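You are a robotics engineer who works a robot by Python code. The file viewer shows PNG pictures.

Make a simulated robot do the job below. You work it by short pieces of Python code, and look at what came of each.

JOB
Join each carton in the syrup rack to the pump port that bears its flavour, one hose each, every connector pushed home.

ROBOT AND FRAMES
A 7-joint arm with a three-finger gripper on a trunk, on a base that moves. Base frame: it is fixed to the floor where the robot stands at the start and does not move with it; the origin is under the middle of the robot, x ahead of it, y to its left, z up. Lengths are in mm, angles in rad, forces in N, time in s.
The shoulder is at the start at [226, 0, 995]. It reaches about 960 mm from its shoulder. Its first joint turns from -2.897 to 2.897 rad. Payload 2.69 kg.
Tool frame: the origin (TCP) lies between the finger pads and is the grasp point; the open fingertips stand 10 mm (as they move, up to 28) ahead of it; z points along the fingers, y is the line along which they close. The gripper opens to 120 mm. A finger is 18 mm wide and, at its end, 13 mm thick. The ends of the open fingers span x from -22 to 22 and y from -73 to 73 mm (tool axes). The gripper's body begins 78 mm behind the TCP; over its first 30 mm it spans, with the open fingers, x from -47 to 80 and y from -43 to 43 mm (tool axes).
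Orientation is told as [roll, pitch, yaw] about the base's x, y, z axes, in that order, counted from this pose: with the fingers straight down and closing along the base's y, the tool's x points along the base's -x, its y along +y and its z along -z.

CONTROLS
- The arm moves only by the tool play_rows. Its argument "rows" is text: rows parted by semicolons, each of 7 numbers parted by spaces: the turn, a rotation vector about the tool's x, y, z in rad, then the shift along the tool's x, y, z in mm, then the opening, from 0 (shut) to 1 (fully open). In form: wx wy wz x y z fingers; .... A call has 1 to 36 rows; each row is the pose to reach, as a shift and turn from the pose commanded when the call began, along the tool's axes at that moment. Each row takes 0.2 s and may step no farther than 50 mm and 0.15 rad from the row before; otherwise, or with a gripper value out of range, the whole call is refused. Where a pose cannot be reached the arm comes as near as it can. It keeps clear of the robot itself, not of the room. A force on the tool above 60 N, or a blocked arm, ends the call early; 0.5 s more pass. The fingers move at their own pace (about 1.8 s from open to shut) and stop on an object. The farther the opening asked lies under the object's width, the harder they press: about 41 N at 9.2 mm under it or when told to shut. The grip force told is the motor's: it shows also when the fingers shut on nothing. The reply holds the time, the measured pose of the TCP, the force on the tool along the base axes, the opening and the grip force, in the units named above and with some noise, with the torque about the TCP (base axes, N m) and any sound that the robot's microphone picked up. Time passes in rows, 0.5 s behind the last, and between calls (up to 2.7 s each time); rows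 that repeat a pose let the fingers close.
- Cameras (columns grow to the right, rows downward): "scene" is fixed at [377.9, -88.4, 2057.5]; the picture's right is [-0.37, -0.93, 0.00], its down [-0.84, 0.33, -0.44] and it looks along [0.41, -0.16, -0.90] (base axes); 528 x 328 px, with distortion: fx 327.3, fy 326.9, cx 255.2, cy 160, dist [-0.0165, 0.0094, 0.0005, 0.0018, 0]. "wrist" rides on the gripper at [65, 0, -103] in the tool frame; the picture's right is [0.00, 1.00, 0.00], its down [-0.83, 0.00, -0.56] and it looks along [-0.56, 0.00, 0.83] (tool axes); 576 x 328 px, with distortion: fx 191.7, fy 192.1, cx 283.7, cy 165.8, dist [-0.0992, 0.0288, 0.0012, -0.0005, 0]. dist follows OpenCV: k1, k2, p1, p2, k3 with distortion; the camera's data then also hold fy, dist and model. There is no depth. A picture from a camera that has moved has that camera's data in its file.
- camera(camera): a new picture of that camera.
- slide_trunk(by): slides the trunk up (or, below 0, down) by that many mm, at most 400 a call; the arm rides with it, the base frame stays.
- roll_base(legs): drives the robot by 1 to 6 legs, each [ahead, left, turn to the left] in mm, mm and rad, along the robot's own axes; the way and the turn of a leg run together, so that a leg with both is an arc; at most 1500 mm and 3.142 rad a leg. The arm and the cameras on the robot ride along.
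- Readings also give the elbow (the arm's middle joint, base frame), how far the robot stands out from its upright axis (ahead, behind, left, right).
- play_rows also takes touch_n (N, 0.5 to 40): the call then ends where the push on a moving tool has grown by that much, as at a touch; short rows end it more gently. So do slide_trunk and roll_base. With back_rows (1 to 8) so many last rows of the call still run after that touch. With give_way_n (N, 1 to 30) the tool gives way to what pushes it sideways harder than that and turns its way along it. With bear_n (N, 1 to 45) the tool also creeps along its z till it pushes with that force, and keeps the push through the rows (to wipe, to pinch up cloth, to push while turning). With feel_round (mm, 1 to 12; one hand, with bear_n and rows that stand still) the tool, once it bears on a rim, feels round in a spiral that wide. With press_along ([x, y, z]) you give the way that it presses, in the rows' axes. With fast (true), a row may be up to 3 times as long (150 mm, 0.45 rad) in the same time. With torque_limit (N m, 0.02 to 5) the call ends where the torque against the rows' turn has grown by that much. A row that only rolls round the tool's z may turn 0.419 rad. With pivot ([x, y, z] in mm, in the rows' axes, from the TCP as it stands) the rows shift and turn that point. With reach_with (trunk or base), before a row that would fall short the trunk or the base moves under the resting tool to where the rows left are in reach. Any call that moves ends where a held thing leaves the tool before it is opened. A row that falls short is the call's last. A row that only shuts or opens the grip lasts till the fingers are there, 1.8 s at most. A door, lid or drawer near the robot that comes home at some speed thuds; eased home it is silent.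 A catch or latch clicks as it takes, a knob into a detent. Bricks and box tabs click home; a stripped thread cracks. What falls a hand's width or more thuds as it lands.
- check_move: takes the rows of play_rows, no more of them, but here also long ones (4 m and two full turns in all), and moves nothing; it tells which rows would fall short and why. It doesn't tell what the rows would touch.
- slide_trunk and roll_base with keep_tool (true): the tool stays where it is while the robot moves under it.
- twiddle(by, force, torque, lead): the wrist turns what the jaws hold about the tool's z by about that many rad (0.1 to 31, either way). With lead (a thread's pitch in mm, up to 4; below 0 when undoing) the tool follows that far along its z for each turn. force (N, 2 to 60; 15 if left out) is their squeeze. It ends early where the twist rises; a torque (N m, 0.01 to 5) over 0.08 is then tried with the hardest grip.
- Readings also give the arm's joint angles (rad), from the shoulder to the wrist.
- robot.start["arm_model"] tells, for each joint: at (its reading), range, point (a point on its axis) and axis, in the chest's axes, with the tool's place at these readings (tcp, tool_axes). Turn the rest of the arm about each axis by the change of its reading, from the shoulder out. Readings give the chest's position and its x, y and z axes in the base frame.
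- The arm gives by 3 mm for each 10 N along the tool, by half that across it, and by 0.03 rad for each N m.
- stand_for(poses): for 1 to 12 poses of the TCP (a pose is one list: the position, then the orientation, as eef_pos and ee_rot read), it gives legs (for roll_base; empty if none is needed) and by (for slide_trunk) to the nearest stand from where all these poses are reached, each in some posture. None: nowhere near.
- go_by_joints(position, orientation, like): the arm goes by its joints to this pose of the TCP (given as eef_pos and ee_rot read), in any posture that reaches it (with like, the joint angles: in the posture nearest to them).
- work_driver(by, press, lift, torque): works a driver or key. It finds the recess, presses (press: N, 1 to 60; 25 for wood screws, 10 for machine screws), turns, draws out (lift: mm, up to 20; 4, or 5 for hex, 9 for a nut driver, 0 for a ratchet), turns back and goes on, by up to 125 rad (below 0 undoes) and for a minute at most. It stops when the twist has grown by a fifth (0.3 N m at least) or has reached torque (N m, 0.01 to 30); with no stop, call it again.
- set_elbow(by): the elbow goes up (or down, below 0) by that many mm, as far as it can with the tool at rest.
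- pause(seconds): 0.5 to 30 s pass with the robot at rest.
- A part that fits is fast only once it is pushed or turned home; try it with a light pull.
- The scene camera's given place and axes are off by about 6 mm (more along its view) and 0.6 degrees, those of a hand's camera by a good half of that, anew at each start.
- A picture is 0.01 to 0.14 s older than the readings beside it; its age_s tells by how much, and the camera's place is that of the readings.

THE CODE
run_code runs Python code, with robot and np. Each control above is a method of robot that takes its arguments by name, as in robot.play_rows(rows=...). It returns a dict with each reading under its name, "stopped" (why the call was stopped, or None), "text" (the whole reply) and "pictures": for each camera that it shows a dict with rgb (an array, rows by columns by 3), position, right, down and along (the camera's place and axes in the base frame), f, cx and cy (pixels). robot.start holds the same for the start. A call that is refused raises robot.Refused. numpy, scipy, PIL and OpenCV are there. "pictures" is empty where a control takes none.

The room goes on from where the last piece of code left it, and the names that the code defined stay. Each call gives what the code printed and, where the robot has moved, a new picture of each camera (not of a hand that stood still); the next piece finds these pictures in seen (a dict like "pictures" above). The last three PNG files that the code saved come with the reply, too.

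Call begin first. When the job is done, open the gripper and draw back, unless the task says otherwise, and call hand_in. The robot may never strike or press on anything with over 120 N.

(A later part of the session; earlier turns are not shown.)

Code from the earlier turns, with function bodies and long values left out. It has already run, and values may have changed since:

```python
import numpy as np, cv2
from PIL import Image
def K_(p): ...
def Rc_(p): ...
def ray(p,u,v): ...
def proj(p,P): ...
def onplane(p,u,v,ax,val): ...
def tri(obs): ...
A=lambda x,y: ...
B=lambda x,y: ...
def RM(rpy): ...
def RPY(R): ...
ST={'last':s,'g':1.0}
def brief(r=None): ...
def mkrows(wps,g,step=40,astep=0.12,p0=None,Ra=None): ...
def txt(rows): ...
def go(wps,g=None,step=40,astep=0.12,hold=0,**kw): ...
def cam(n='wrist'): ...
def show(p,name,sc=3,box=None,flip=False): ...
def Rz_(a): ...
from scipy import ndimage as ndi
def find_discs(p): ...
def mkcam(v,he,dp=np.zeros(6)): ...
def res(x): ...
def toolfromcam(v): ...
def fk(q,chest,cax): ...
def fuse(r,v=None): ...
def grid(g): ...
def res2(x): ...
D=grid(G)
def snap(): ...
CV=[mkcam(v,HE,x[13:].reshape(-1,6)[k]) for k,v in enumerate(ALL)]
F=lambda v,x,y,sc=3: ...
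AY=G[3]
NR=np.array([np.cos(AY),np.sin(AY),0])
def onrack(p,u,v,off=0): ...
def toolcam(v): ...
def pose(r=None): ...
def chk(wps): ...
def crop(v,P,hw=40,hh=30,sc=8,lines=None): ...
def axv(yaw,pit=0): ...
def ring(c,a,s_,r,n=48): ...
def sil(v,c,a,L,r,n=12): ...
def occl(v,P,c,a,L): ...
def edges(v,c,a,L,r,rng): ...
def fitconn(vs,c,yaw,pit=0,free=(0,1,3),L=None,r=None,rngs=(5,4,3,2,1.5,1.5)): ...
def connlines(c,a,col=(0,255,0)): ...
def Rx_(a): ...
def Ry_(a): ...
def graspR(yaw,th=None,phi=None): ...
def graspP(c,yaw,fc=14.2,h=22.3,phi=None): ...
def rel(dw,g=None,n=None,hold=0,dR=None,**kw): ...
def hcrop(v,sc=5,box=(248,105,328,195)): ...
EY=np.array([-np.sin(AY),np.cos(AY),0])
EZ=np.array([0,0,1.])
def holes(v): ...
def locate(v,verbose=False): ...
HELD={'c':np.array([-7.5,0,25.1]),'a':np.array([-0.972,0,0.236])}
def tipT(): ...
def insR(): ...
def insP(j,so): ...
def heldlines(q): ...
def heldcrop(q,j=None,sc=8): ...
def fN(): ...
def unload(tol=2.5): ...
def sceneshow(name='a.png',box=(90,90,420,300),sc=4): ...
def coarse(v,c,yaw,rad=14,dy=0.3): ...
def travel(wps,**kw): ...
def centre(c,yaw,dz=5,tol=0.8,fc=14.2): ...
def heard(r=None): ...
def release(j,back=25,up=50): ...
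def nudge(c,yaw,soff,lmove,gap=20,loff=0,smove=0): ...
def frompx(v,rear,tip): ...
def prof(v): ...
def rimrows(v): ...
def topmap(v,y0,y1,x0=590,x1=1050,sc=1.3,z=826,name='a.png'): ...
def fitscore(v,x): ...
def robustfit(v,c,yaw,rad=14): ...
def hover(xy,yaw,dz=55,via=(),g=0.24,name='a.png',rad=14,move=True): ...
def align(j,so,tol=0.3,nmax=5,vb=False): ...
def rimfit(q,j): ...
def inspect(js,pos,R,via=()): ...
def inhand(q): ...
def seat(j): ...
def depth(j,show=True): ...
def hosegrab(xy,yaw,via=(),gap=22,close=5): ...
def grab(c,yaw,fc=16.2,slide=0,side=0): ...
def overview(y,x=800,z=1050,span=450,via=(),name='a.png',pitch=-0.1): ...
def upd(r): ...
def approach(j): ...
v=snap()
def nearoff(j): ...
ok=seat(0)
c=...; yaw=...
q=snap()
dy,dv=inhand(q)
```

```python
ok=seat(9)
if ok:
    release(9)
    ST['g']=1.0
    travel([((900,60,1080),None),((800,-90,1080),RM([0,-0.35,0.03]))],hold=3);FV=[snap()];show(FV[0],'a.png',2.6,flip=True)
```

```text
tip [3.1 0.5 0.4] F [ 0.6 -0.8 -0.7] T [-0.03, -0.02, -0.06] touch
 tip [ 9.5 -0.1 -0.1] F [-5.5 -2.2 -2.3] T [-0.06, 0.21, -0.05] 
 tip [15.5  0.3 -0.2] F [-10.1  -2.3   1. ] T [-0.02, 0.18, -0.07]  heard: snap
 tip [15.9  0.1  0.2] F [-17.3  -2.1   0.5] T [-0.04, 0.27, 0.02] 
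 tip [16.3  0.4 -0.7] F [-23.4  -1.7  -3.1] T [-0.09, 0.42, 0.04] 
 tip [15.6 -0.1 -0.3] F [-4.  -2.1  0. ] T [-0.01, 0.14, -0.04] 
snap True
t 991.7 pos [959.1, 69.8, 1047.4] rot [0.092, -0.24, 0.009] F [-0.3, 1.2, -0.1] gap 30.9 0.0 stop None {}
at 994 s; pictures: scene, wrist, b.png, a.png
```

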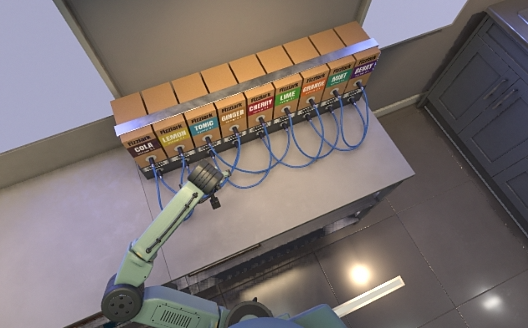

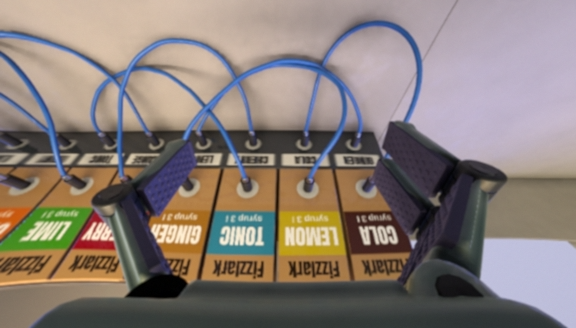

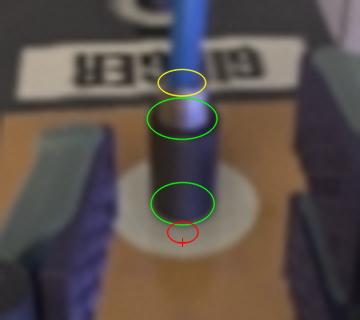

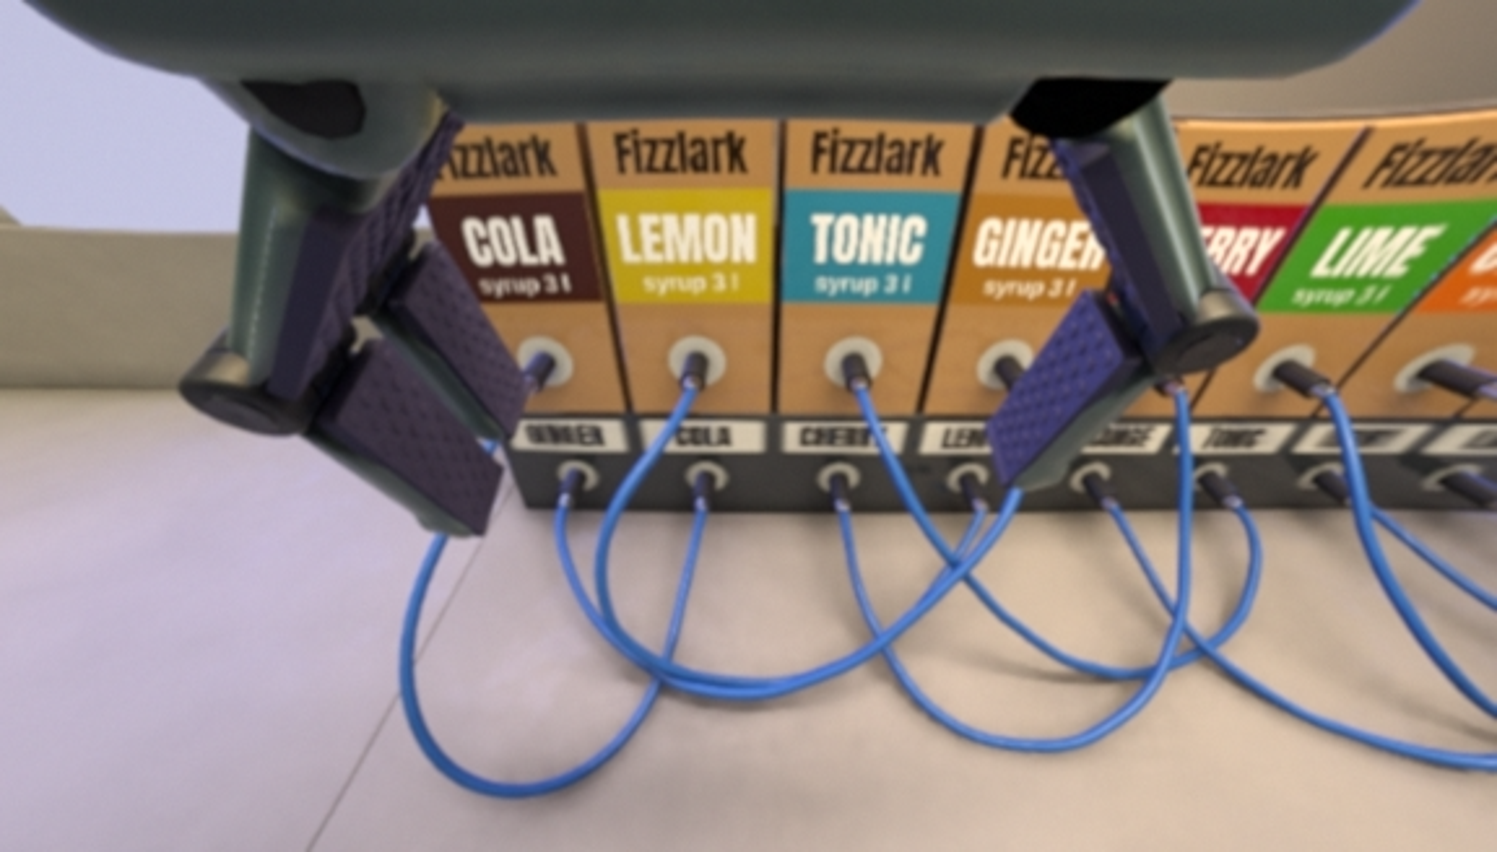

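```python
def gapfit(q,j):
    lum=q['rgb'].astype(float).mean(2);o=np.array(q['position'])-D[j];w=np.array([o@EY,o@EZ]);tanv=np.linalg.norm(w)/-(o@NR)
    # far side of the connector, as seen on the flange plane
    a0=np.arctan2(w[1],w[0]);c=np.zeros(2);rs=np.arange(4,30,0.2)
    def prof(c,a):
        P=D[j]+np.outer(c[0]+rs*np.cos(a),EY)+np.outer(c[1]+rs*np.sin(a),EZ);uv=proj(q,P);return ndi.map_coordinates(lum,[uv[:,1],uv[:,0]],order=3)
    Rd=RD[j>=9];gs=[]
    for a in a0+np.linspace(-0.5,0.5,9):
        I=prof(c,a);g=np.gradient(I);m1=(rs>5.5)&(rs<12);m2=(rs>Rd-4)&(rs<Rd+4)
        w1=np.clip(g,0,None)**2*m1;w2=np.clip(-g,0,None)**2*m2
        if w1.max()<0.3 or w2.max()<0.1: continue
        gs.append((w2@rs/w2.sum()-w1@rs/w1.sum()-(Rd-8.6))/(tanv*np.cos(a-a0)))
    return (np.median(gs),np.std(gs),len(gs)) if len(gs)>4 else None
# flange radii from an early view with empty holes
RD=[]
for j in (5,14):
    q=CV[1];rs=np.arange(8,32,0.1);o=[]
    for a in np.linspace(0,2*np.pi,16,endpoint=False):
        uv=proj(q,D[j]+np.outer(rs*np.cos(a),EY)+np.outer(rs*np.sin(a),EZ));I=ndi.map_coordinates(q['rgb'].astype(float).mean(2),[uv[:,1],uv[:,0]],order=3);o.append(rs[np.gradient(I)[:160 if j<9 else 200].argmin()])
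    RD.append(np.median(o))
print(RD)
INS=[]
def passover(ks):
    for k in ks:
        P=(D[k]+D[k+1])/2-NR*75;travel([((P[0],P[1],1050),RM([0,-0.12,AY]))],hold=2);INS.append((k,snap()))
passover([0,1,2,3])
travel([((880,-330,1070),None)])
r=upd(robot.roll_base(legs=[[70,-350,0]]));print(r['robot x, y, heading'])
passover([7,6,5,4])
tiles={}
for j in range(18):
    out=[]
    for k,q in INS:
        if j%9 in(k,k+1):
            g=gapfit(q,j);out.append(None if g is None else (round(float(g[0]),1),round(float(g[1]),1)))
            if j not in tiles or (g is not None and g[1]<tiles[j][0]): tiles[j]=(9 if g is None else g[1],crop(dict(q,rgb=np.uint8(255*(q['rgb']/255.)**0.7)),D[j]-NR*10,20,24,4)[0][::-1,::-1])
    print(j,out)
Image.fromarray(np.vstack([np.hstack([tiles[j][1] for j in range(9,18)]),np.hstack([tiles[j][1] for j in range(9)])])).save('a.png')
```

```text
[np.float64(16.84999999999997), np.float64(20.09999999999996)]
[211.8, -420.7, 0.004]
0 [(0.5, 0.2)]
1 [(0.6, 0.2), (0.4, 0.1)]
2 [(0.2, 0.1), (0.5, 0.2)]
3 [(0.4, 0.1), (0.5, 0.1)]
4 [(0.3, 0.1), (0.3, 0.2)]
5 [(0.2, 0.1), (0.2, 0.2)]
6 [(0.3, 0.1), (0.3, 0.1)]
7 [(0.5, 0.1), (0.6, 0.1)]
8 [(0.4, 0.1)]
9 [(0.2, 0.1)]
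10 [(0.1, 0.1), (-0.0, 0.1)]
11 [(-0.1, 0.1), (0.1, 0.1)]
12 [(0.0, 0.1), (0.2, 0.1)]
13 [(0.0, 0.1), (0.1, 0.1)]
14 [(0.0, 0.1), (0.1, 0.1)]
15 [(0.1, 0.1), (0.1, 0.1)]
16 [(0.2, 0.1), (0.3, 0.2)]
17 [(0.2, 0.1)]
at 1008 s; pictures: scene, wrist, a.png
```

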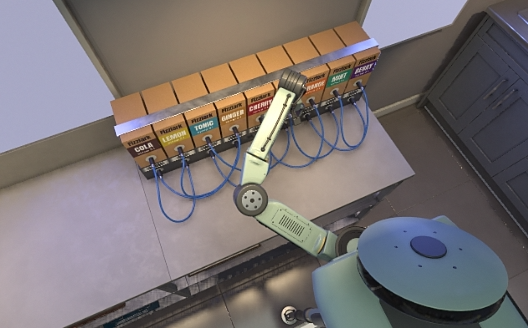

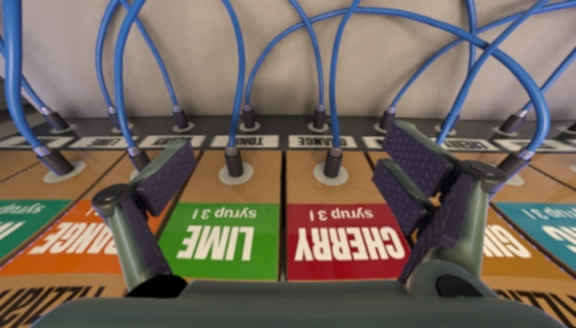

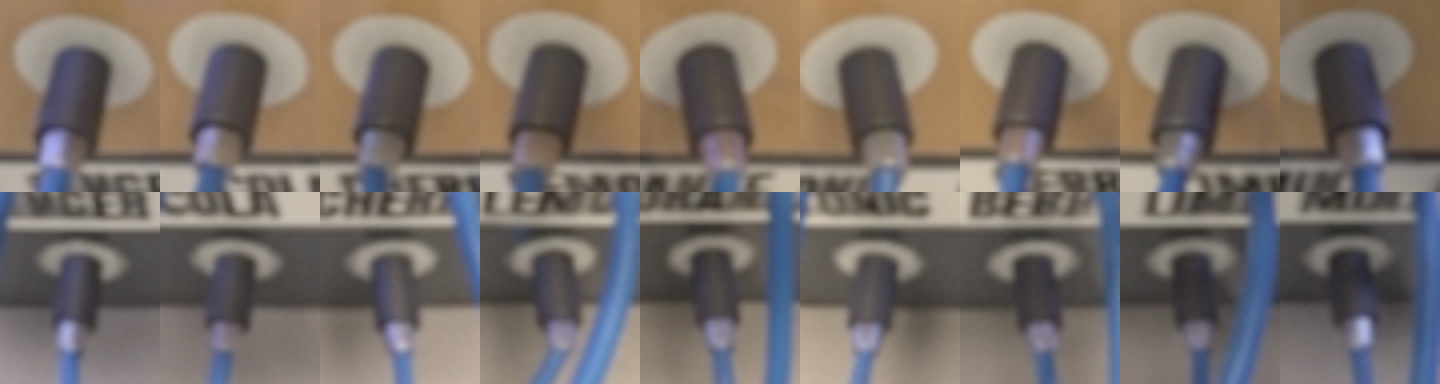

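```python
travel([((880,-420,1075),RM([0,-0.3,0.03])),((790,-380,1070),RM([0,-0.4,0.03]))],hold=1)
r=upd(robot.roll_base(legs=[[-230,0,0]]));brief()
r=upd(robot.pause(seconds=3))
S=cam('scene');show(S,'a.png',5,(115,40,400,240))
show(snap(),'b.png',4,(130,60,450,260),flip=True)
```

```text
t 1011.6 pos [563.5, -383.2, 1071.6] rot [-0.002, -0.404, 0.033] F [0.2, -0.6, -0.1] gap 120.0 0.1 stop None {}
at 1015 s; pictures: scene, wrist, a.png, b.png
```

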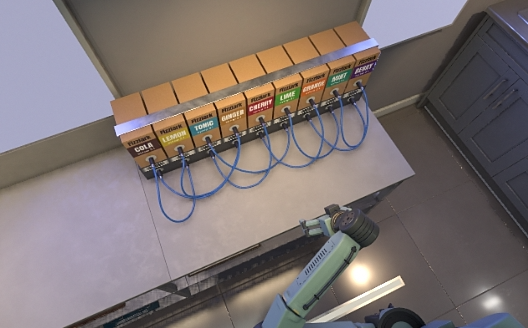

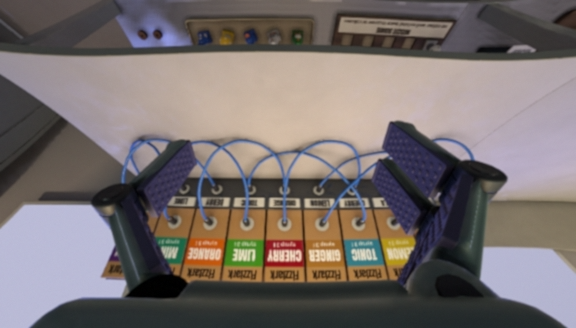

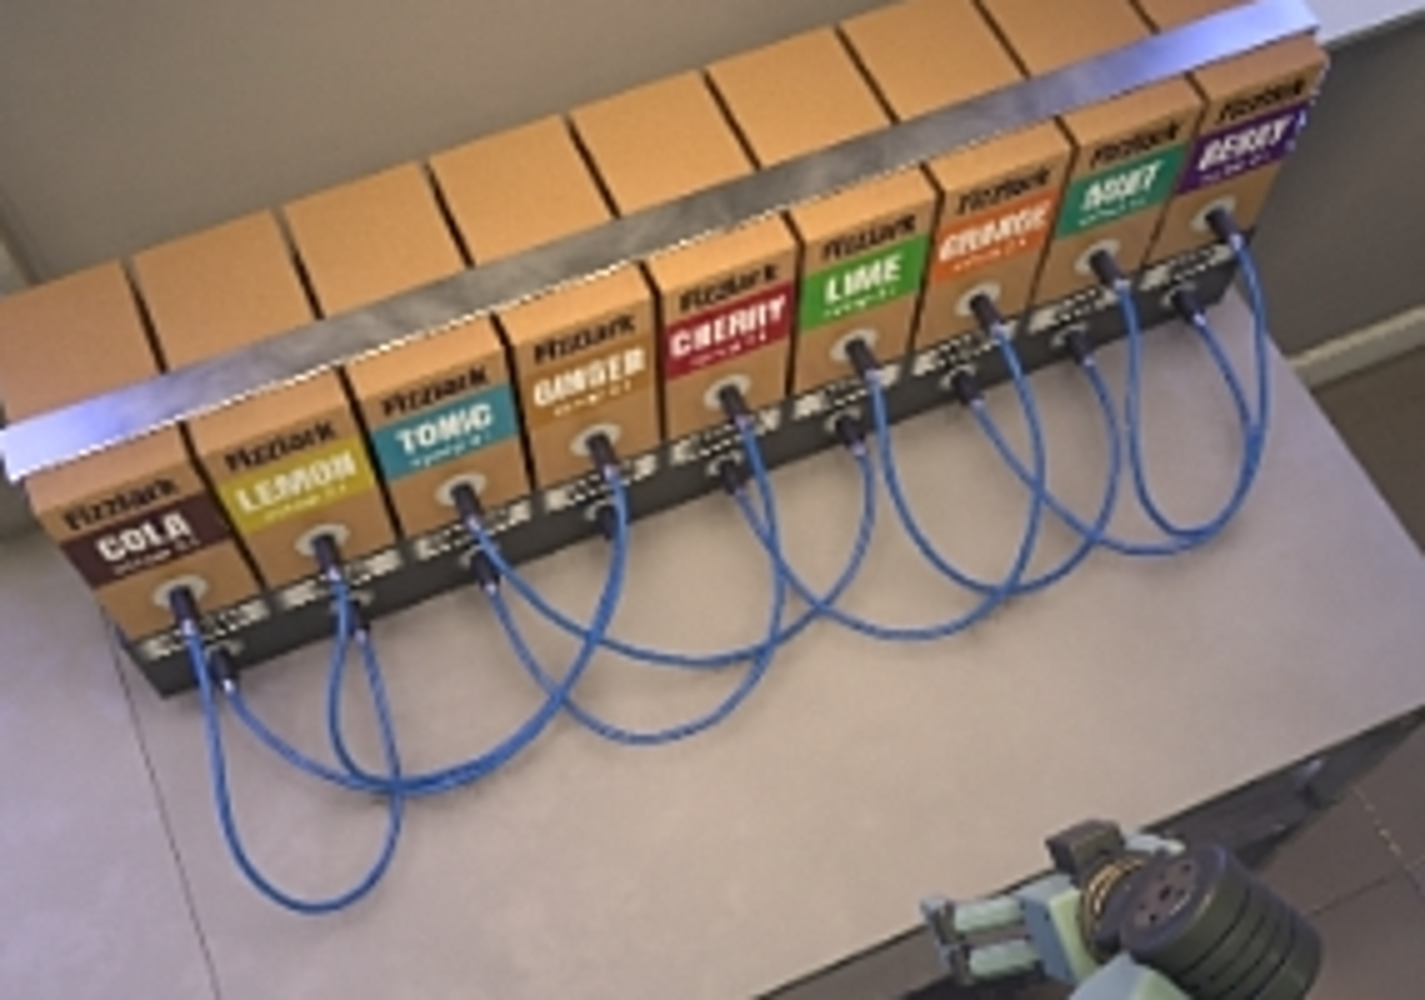

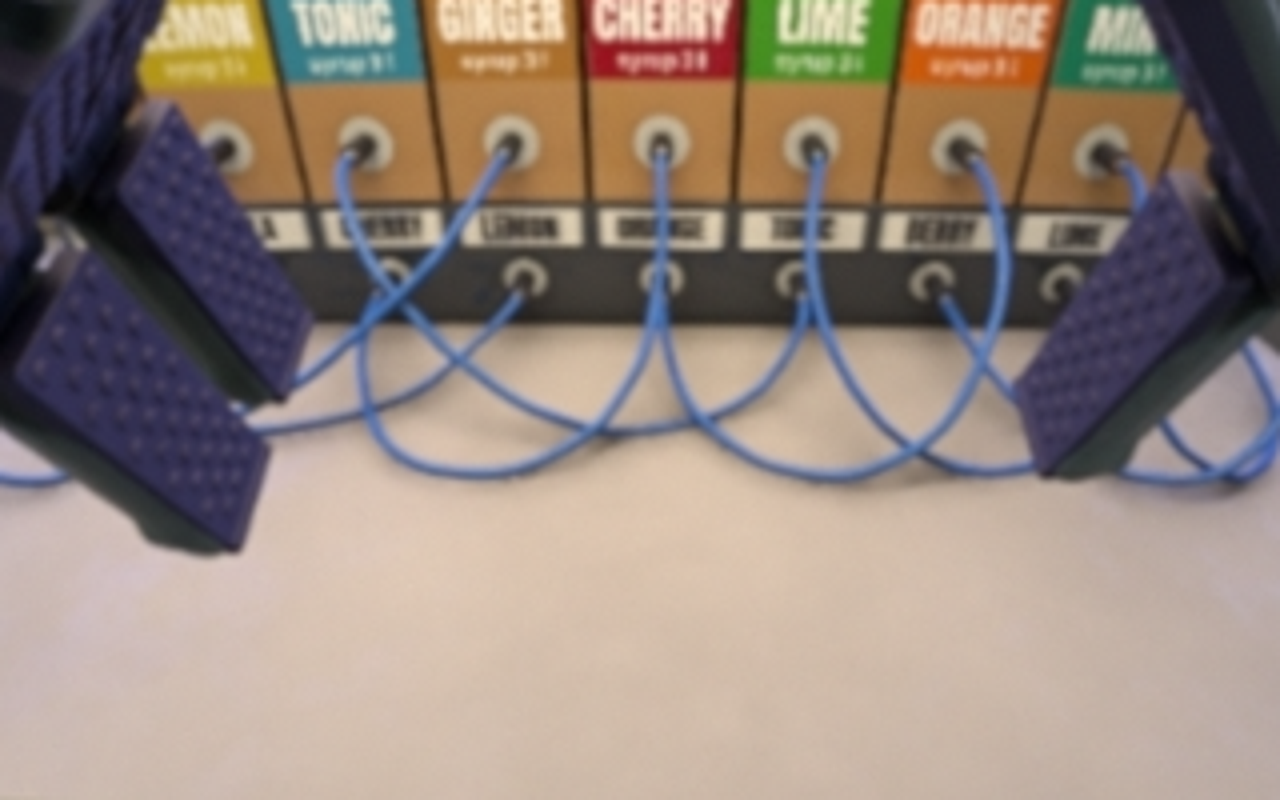

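Request:
hand_in()

```text
Handed in.
```

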